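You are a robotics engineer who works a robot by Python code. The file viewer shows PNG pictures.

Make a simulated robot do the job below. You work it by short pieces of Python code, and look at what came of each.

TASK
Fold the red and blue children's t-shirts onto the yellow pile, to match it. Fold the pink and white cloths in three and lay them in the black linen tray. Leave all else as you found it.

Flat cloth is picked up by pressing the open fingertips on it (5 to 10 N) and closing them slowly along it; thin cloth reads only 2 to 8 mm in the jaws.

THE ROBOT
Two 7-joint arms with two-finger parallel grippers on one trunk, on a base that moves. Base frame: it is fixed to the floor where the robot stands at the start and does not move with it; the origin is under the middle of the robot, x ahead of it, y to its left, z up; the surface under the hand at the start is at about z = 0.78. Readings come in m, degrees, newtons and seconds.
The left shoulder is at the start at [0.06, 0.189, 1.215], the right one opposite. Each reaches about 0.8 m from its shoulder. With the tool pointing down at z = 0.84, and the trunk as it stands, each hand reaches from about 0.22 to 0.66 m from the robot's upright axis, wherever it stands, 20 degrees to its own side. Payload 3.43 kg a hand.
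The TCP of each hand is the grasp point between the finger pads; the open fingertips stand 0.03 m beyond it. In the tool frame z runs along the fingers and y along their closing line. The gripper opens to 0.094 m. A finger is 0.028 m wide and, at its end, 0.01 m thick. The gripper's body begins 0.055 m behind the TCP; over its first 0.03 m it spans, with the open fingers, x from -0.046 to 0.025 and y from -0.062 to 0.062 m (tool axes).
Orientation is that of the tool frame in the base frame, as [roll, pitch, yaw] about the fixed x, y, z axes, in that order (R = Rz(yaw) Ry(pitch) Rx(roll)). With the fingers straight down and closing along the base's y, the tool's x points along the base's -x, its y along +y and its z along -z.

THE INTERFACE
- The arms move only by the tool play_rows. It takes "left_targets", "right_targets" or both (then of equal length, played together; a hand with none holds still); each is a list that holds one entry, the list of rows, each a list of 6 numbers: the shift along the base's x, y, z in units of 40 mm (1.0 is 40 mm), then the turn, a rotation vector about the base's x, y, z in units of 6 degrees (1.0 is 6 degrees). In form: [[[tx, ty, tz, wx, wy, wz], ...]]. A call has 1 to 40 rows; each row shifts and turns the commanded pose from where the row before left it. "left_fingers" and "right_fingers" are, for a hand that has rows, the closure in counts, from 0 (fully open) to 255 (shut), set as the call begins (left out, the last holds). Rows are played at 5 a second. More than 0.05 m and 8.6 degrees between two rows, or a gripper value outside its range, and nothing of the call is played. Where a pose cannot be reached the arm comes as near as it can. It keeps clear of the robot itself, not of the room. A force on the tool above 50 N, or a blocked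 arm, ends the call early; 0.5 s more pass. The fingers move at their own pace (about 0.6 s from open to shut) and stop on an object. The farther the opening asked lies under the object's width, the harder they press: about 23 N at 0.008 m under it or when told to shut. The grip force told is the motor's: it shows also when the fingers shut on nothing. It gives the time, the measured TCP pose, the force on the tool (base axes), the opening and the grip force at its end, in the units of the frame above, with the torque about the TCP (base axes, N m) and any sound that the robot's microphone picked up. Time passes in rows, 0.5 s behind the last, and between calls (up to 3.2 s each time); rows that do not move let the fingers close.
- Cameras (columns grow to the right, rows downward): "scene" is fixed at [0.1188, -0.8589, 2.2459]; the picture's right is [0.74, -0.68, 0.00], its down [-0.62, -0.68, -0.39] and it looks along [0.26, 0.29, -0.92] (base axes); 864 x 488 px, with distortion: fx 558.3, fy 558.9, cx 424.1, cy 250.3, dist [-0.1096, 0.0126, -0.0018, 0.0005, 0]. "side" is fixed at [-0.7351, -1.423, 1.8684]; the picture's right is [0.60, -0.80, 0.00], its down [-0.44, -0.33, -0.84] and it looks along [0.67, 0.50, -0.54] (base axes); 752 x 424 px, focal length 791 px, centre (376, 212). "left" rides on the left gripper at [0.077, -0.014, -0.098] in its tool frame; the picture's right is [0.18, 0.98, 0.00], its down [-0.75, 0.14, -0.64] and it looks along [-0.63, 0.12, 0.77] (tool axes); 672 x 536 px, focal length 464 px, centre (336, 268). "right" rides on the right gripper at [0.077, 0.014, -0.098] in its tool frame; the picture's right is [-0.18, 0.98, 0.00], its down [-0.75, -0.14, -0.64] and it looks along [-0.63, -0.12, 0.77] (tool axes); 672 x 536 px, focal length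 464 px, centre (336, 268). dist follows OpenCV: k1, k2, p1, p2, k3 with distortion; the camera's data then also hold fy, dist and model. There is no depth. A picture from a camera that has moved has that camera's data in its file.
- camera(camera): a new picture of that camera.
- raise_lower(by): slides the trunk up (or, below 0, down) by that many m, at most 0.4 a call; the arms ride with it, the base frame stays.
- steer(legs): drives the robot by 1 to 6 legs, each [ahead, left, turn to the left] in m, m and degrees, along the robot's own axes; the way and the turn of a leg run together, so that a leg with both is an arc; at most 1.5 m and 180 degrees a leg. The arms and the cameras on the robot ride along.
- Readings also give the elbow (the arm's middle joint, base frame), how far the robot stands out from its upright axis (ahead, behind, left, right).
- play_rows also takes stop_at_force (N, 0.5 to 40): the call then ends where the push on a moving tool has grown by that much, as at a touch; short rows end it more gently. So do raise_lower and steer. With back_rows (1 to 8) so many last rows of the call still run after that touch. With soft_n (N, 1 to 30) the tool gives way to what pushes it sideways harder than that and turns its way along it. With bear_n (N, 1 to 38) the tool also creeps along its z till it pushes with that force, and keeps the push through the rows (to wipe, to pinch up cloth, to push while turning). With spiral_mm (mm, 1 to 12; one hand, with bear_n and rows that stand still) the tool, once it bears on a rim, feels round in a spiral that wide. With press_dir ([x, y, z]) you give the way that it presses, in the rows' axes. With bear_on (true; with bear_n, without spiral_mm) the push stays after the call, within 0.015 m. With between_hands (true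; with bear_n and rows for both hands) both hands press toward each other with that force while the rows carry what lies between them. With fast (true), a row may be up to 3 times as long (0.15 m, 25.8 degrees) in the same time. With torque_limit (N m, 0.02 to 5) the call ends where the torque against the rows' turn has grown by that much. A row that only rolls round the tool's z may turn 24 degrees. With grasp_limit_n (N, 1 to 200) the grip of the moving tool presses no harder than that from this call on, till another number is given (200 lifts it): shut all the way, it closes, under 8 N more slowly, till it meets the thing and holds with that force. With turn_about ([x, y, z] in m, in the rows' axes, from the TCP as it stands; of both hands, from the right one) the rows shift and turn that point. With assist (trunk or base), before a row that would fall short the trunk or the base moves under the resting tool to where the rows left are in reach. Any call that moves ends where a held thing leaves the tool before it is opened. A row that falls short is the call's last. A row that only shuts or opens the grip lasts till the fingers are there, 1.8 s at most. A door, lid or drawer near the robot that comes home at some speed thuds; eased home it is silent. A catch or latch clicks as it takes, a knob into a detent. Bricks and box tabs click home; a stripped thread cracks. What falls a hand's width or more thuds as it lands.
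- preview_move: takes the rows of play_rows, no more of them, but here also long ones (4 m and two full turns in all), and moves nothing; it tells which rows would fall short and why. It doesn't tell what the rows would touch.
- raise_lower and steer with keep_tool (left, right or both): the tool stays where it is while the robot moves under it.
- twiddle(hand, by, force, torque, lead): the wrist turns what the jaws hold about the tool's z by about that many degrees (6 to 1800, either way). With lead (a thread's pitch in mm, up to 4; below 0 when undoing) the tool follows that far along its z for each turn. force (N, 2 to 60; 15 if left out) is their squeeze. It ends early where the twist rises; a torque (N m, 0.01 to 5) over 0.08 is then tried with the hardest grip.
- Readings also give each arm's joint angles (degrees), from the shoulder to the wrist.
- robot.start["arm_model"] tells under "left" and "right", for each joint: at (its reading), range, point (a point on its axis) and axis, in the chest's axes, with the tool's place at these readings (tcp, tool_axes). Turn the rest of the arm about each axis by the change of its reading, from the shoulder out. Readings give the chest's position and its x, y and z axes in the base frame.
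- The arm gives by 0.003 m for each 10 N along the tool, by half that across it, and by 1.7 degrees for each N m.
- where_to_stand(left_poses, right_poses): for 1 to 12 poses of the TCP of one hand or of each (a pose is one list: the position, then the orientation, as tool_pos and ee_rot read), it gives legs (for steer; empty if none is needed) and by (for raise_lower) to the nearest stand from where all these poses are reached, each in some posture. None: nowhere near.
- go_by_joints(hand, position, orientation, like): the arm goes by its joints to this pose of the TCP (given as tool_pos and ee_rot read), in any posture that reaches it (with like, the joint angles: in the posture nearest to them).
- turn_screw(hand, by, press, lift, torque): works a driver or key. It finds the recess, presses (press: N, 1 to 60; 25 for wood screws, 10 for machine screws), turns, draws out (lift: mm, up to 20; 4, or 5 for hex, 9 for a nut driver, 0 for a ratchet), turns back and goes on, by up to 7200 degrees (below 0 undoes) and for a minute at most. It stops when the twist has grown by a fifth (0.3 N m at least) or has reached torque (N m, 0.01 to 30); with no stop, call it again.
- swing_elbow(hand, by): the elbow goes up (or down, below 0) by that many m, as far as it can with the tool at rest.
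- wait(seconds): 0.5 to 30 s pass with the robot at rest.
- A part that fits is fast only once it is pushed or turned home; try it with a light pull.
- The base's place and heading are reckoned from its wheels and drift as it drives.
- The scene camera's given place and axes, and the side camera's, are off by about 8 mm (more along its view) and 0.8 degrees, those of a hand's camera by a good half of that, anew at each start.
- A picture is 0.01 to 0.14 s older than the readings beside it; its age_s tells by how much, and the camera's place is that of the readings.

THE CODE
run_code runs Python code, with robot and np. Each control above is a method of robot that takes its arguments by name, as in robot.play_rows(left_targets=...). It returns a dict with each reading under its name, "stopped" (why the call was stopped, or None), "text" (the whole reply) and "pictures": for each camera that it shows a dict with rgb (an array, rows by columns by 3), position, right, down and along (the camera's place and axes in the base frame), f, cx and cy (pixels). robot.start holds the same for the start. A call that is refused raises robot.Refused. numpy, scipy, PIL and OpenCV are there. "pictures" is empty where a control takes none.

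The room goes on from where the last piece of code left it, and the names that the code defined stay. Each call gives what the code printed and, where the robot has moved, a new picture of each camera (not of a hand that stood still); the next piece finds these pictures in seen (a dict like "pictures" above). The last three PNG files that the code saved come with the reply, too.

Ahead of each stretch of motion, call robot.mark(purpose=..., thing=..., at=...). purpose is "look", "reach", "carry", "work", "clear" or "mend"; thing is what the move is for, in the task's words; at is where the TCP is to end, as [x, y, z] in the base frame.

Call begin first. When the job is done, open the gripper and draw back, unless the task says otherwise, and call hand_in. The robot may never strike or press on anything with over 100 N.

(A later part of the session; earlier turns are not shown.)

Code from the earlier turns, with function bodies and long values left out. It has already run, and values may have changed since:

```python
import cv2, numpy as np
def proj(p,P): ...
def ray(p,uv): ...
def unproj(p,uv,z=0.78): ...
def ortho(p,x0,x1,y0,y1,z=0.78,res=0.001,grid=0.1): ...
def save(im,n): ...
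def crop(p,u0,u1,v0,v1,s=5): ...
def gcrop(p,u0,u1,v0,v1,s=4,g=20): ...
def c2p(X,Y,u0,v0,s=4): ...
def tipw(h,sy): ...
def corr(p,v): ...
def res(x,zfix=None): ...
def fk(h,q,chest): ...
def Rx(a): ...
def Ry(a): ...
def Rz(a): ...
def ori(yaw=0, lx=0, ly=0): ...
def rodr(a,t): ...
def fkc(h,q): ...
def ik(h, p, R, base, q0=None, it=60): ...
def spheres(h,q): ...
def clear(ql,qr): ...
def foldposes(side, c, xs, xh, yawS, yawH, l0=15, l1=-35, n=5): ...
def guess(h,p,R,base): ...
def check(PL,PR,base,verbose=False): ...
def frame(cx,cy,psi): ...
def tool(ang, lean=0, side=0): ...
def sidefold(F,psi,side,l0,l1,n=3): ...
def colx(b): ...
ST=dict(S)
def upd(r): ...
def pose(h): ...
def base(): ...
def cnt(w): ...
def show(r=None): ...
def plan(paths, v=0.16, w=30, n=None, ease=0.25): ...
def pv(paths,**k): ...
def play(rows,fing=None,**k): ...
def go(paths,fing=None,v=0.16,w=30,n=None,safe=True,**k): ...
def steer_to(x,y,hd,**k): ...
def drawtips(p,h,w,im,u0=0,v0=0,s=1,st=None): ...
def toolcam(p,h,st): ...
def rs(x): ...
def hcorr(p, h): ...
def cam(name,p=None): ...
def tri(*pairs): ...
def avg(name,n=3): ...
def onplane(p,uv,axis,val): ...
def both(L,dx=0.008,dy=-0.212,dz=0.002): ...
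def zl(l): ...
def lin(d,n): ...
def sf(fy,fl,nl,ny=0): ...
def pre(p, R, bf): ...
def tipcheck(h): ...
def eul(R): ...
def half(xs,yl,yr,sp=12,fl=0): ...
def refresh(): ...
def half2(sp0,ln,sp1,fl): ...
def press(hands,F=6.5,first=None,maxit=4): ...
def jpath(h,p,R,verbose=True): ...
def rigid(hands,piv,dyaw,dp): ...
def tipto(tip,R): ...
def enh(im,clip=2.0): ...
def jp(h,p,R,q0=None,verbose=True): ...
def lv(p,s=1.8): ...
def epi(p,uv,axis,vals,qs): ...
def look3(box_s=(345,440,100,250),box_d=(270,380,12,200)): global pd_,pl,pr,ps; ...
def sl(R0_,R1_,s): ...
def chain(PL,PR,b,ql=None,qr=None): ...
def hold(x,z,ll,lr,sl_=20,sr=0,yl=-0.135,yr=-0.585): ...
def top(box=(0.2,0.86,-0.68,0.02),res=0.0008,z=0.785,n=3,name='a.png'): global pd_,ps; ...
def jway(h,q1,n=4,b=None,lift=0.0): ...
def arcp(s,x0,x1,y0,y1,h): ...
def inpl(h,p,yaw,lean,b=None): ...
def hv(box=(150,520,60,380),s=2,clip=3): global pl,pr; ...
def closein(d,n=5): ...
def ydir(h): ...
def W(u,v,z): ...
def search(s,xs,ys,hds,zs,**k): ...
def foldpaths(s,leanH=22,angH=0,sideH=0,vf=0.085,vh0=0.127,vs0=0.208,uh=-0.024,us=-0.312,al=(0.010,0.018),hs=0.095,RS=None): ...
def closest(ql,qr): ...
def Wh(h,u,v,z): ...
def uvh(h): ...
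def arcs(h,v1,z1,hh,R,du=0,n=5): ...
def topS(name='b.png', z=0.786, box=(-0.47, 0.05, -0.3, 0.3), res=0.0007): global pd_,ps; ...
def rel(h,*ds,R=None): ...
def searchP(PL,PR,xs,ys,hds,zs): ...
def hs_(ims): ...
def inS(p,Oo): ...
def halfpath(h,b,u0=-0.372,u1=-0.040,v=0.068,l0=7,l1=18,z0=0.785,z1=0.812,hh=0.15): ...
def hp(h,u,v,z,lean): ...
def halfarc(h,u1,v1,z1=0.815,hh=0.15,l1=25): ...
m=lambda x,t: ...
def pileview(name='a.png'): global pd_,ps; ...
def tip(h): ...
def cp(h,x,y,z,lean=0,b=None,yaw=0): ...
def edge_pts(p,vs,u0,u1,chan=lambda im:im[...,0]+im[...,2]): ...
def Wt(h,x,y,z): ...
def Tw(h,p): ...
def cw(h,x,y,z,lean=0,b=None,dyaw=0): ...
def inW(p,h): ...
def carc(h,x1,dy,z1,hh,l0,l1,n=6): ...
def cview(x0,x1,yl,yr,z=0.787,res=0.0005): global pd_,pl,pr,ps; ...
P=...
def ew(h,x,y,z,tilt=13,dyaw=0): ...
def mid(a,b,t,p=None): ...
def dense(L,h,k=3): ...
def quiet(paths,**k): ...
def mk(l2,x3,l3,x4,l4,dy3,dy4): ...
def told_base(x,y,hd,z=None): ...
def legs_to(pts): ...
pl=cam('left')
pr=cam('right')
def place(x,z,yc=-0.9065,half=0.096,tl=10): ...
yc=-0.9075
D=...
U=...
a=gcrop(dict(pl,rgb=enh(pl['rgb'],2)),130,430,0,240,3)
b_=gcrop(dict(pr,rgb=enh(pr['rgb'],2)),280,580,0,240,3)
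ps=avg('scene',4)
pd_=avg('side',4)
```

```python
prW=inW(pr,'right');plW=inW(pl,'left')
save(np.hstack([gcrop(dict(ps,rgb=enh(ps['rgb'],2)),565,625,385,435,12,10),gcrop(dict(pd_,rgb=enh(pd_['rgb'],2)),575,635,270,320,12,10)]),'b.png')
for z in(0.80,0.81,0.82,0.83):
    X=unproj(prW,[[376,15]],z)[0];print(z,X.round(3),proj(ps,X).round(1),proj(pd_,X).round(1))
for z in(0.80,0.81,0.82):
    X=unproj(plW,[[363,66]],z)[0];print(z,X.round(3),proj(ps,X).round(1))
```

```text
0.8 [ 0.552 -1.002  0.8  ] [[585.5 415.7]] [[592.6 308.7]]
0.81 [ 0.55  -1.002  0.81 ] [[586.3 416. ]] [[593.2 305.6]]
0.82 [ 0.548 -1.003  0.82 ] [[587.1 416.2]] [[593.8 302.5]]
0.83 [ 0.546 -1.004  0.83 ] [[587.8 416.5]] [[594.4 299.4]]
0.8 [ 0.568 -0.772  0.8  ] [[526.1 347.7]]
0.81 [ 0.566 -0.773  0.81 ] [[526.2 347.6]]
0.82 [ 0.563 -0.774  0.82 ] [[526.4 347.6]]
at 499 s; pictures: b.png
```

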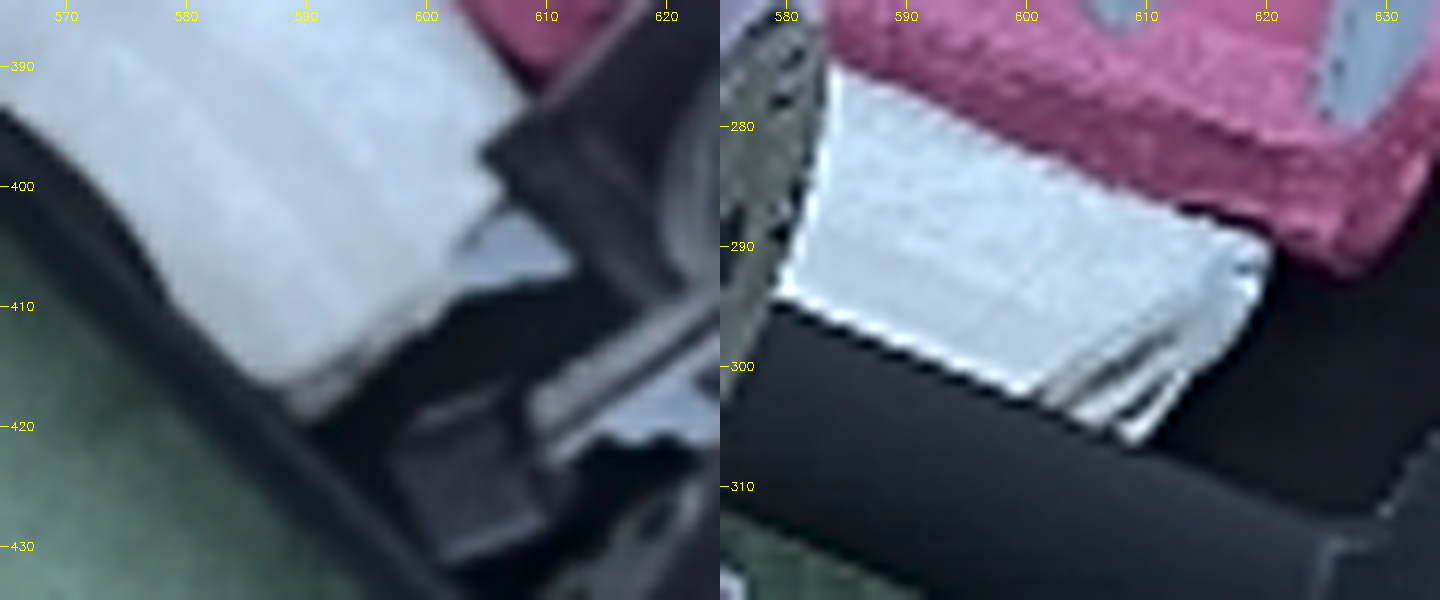

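```python
K={'left':[ew('left',0.55,-0.765,0.925,1,0),ew('left',0.45,-0.72,0.96,0,0)],'right':[ew('right',0.55,-1.04,0.925,1,0),ew('right',0.45,-1.06,0.96,0,0)]}
robot.mark(purpose='clear',thing='white cloth',at=list(map(float,K['left'][-1][0])))
go(K,{'left':0,'right':0},v=0.15)
for h in P: print(Tw(h,tip(h)).round(4),ST[h+'_force'],ST[h+'_gripper_width'])
ps=avg('scene',4);pd_=avg('side',4)
save(np.hstack([enh(ortho(ps,0.48,0.82,-1.13,-0.68,0.80,0.0006,0.05),1.5),enh(ortho(ps,0.15,0.49,-0.12,0.33,0.875,0.0006,0.05),1.5)]),'a.png')
save(np.hstack([gcrop(ps,190,320,130,250,5),gcrop(pd_,90,220,125,245,5)]),'b.png')
```

```text
[ 0.4504 -0.7195  0.96  ] [-0.1, -0.5, -0.1] 0.0939
[ 0.4505 -1.0599  0.9603] [-0.1, 0.0, 0.1] 0.094
at 501 s; pictures: scene, right, left, side, a.png, b.png
```

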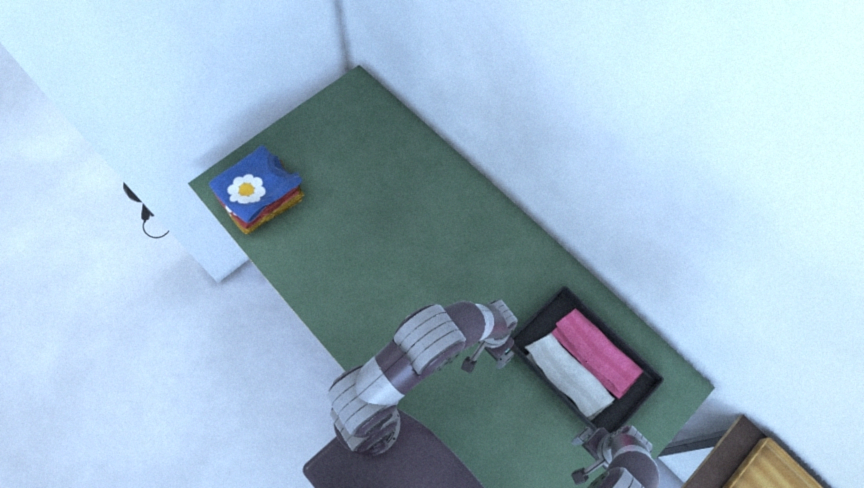

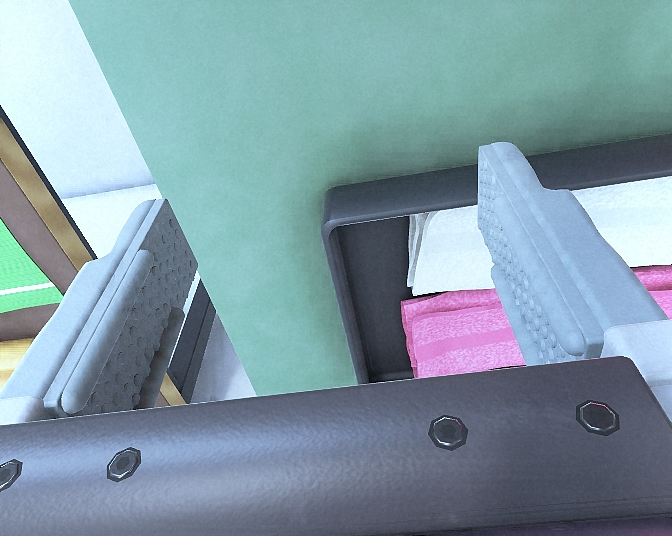

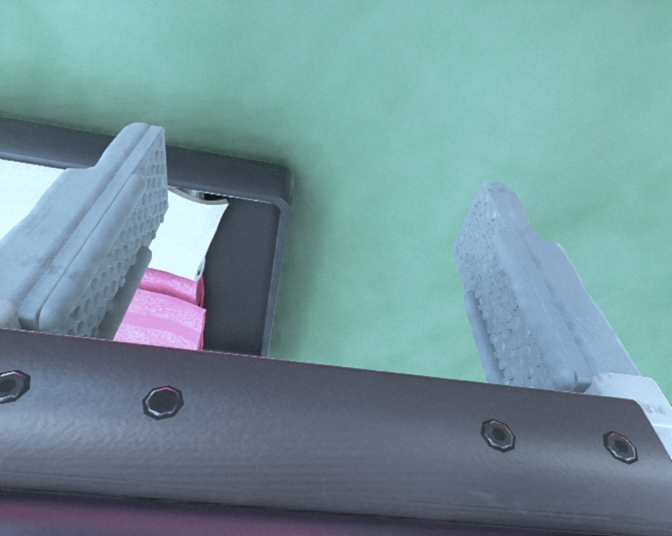

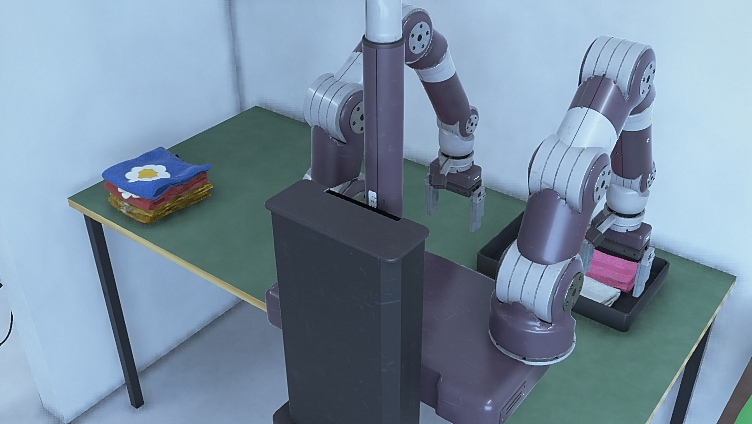

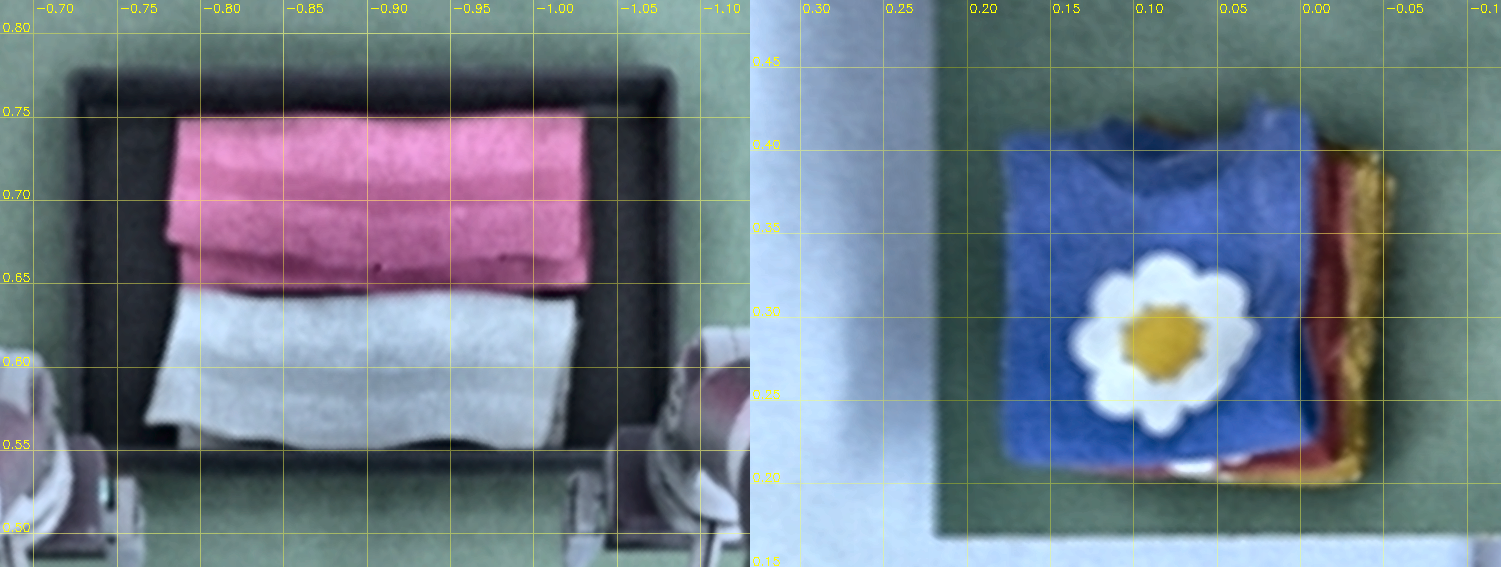

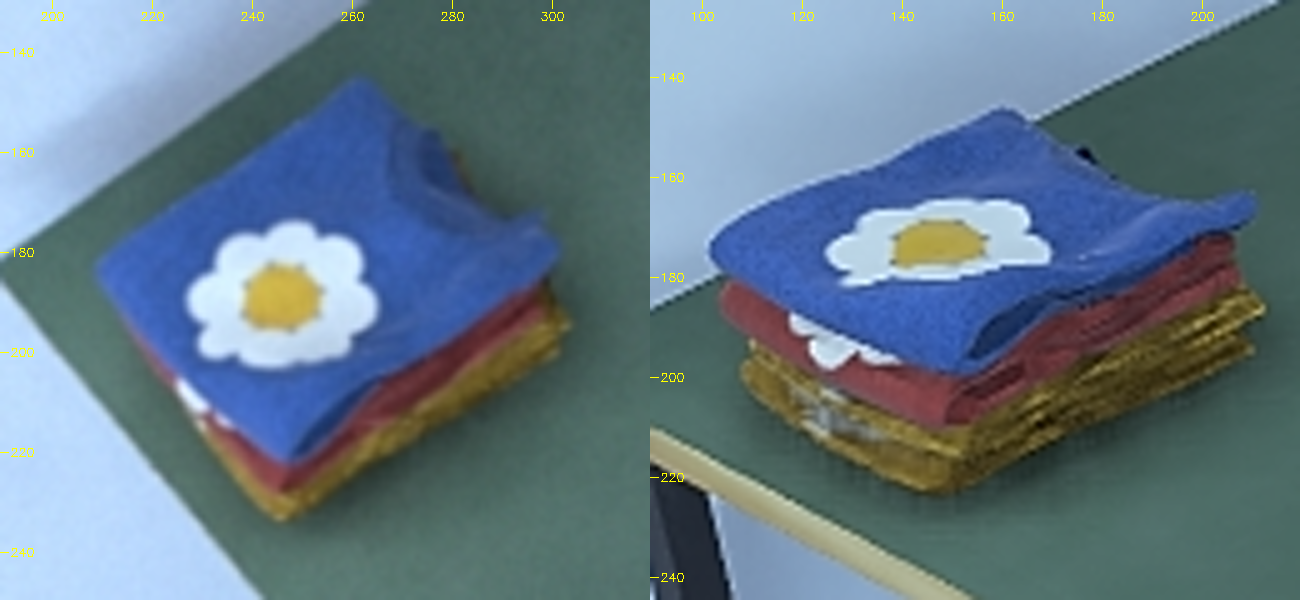

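Request:
hand_in()

```text
Handed in.
```

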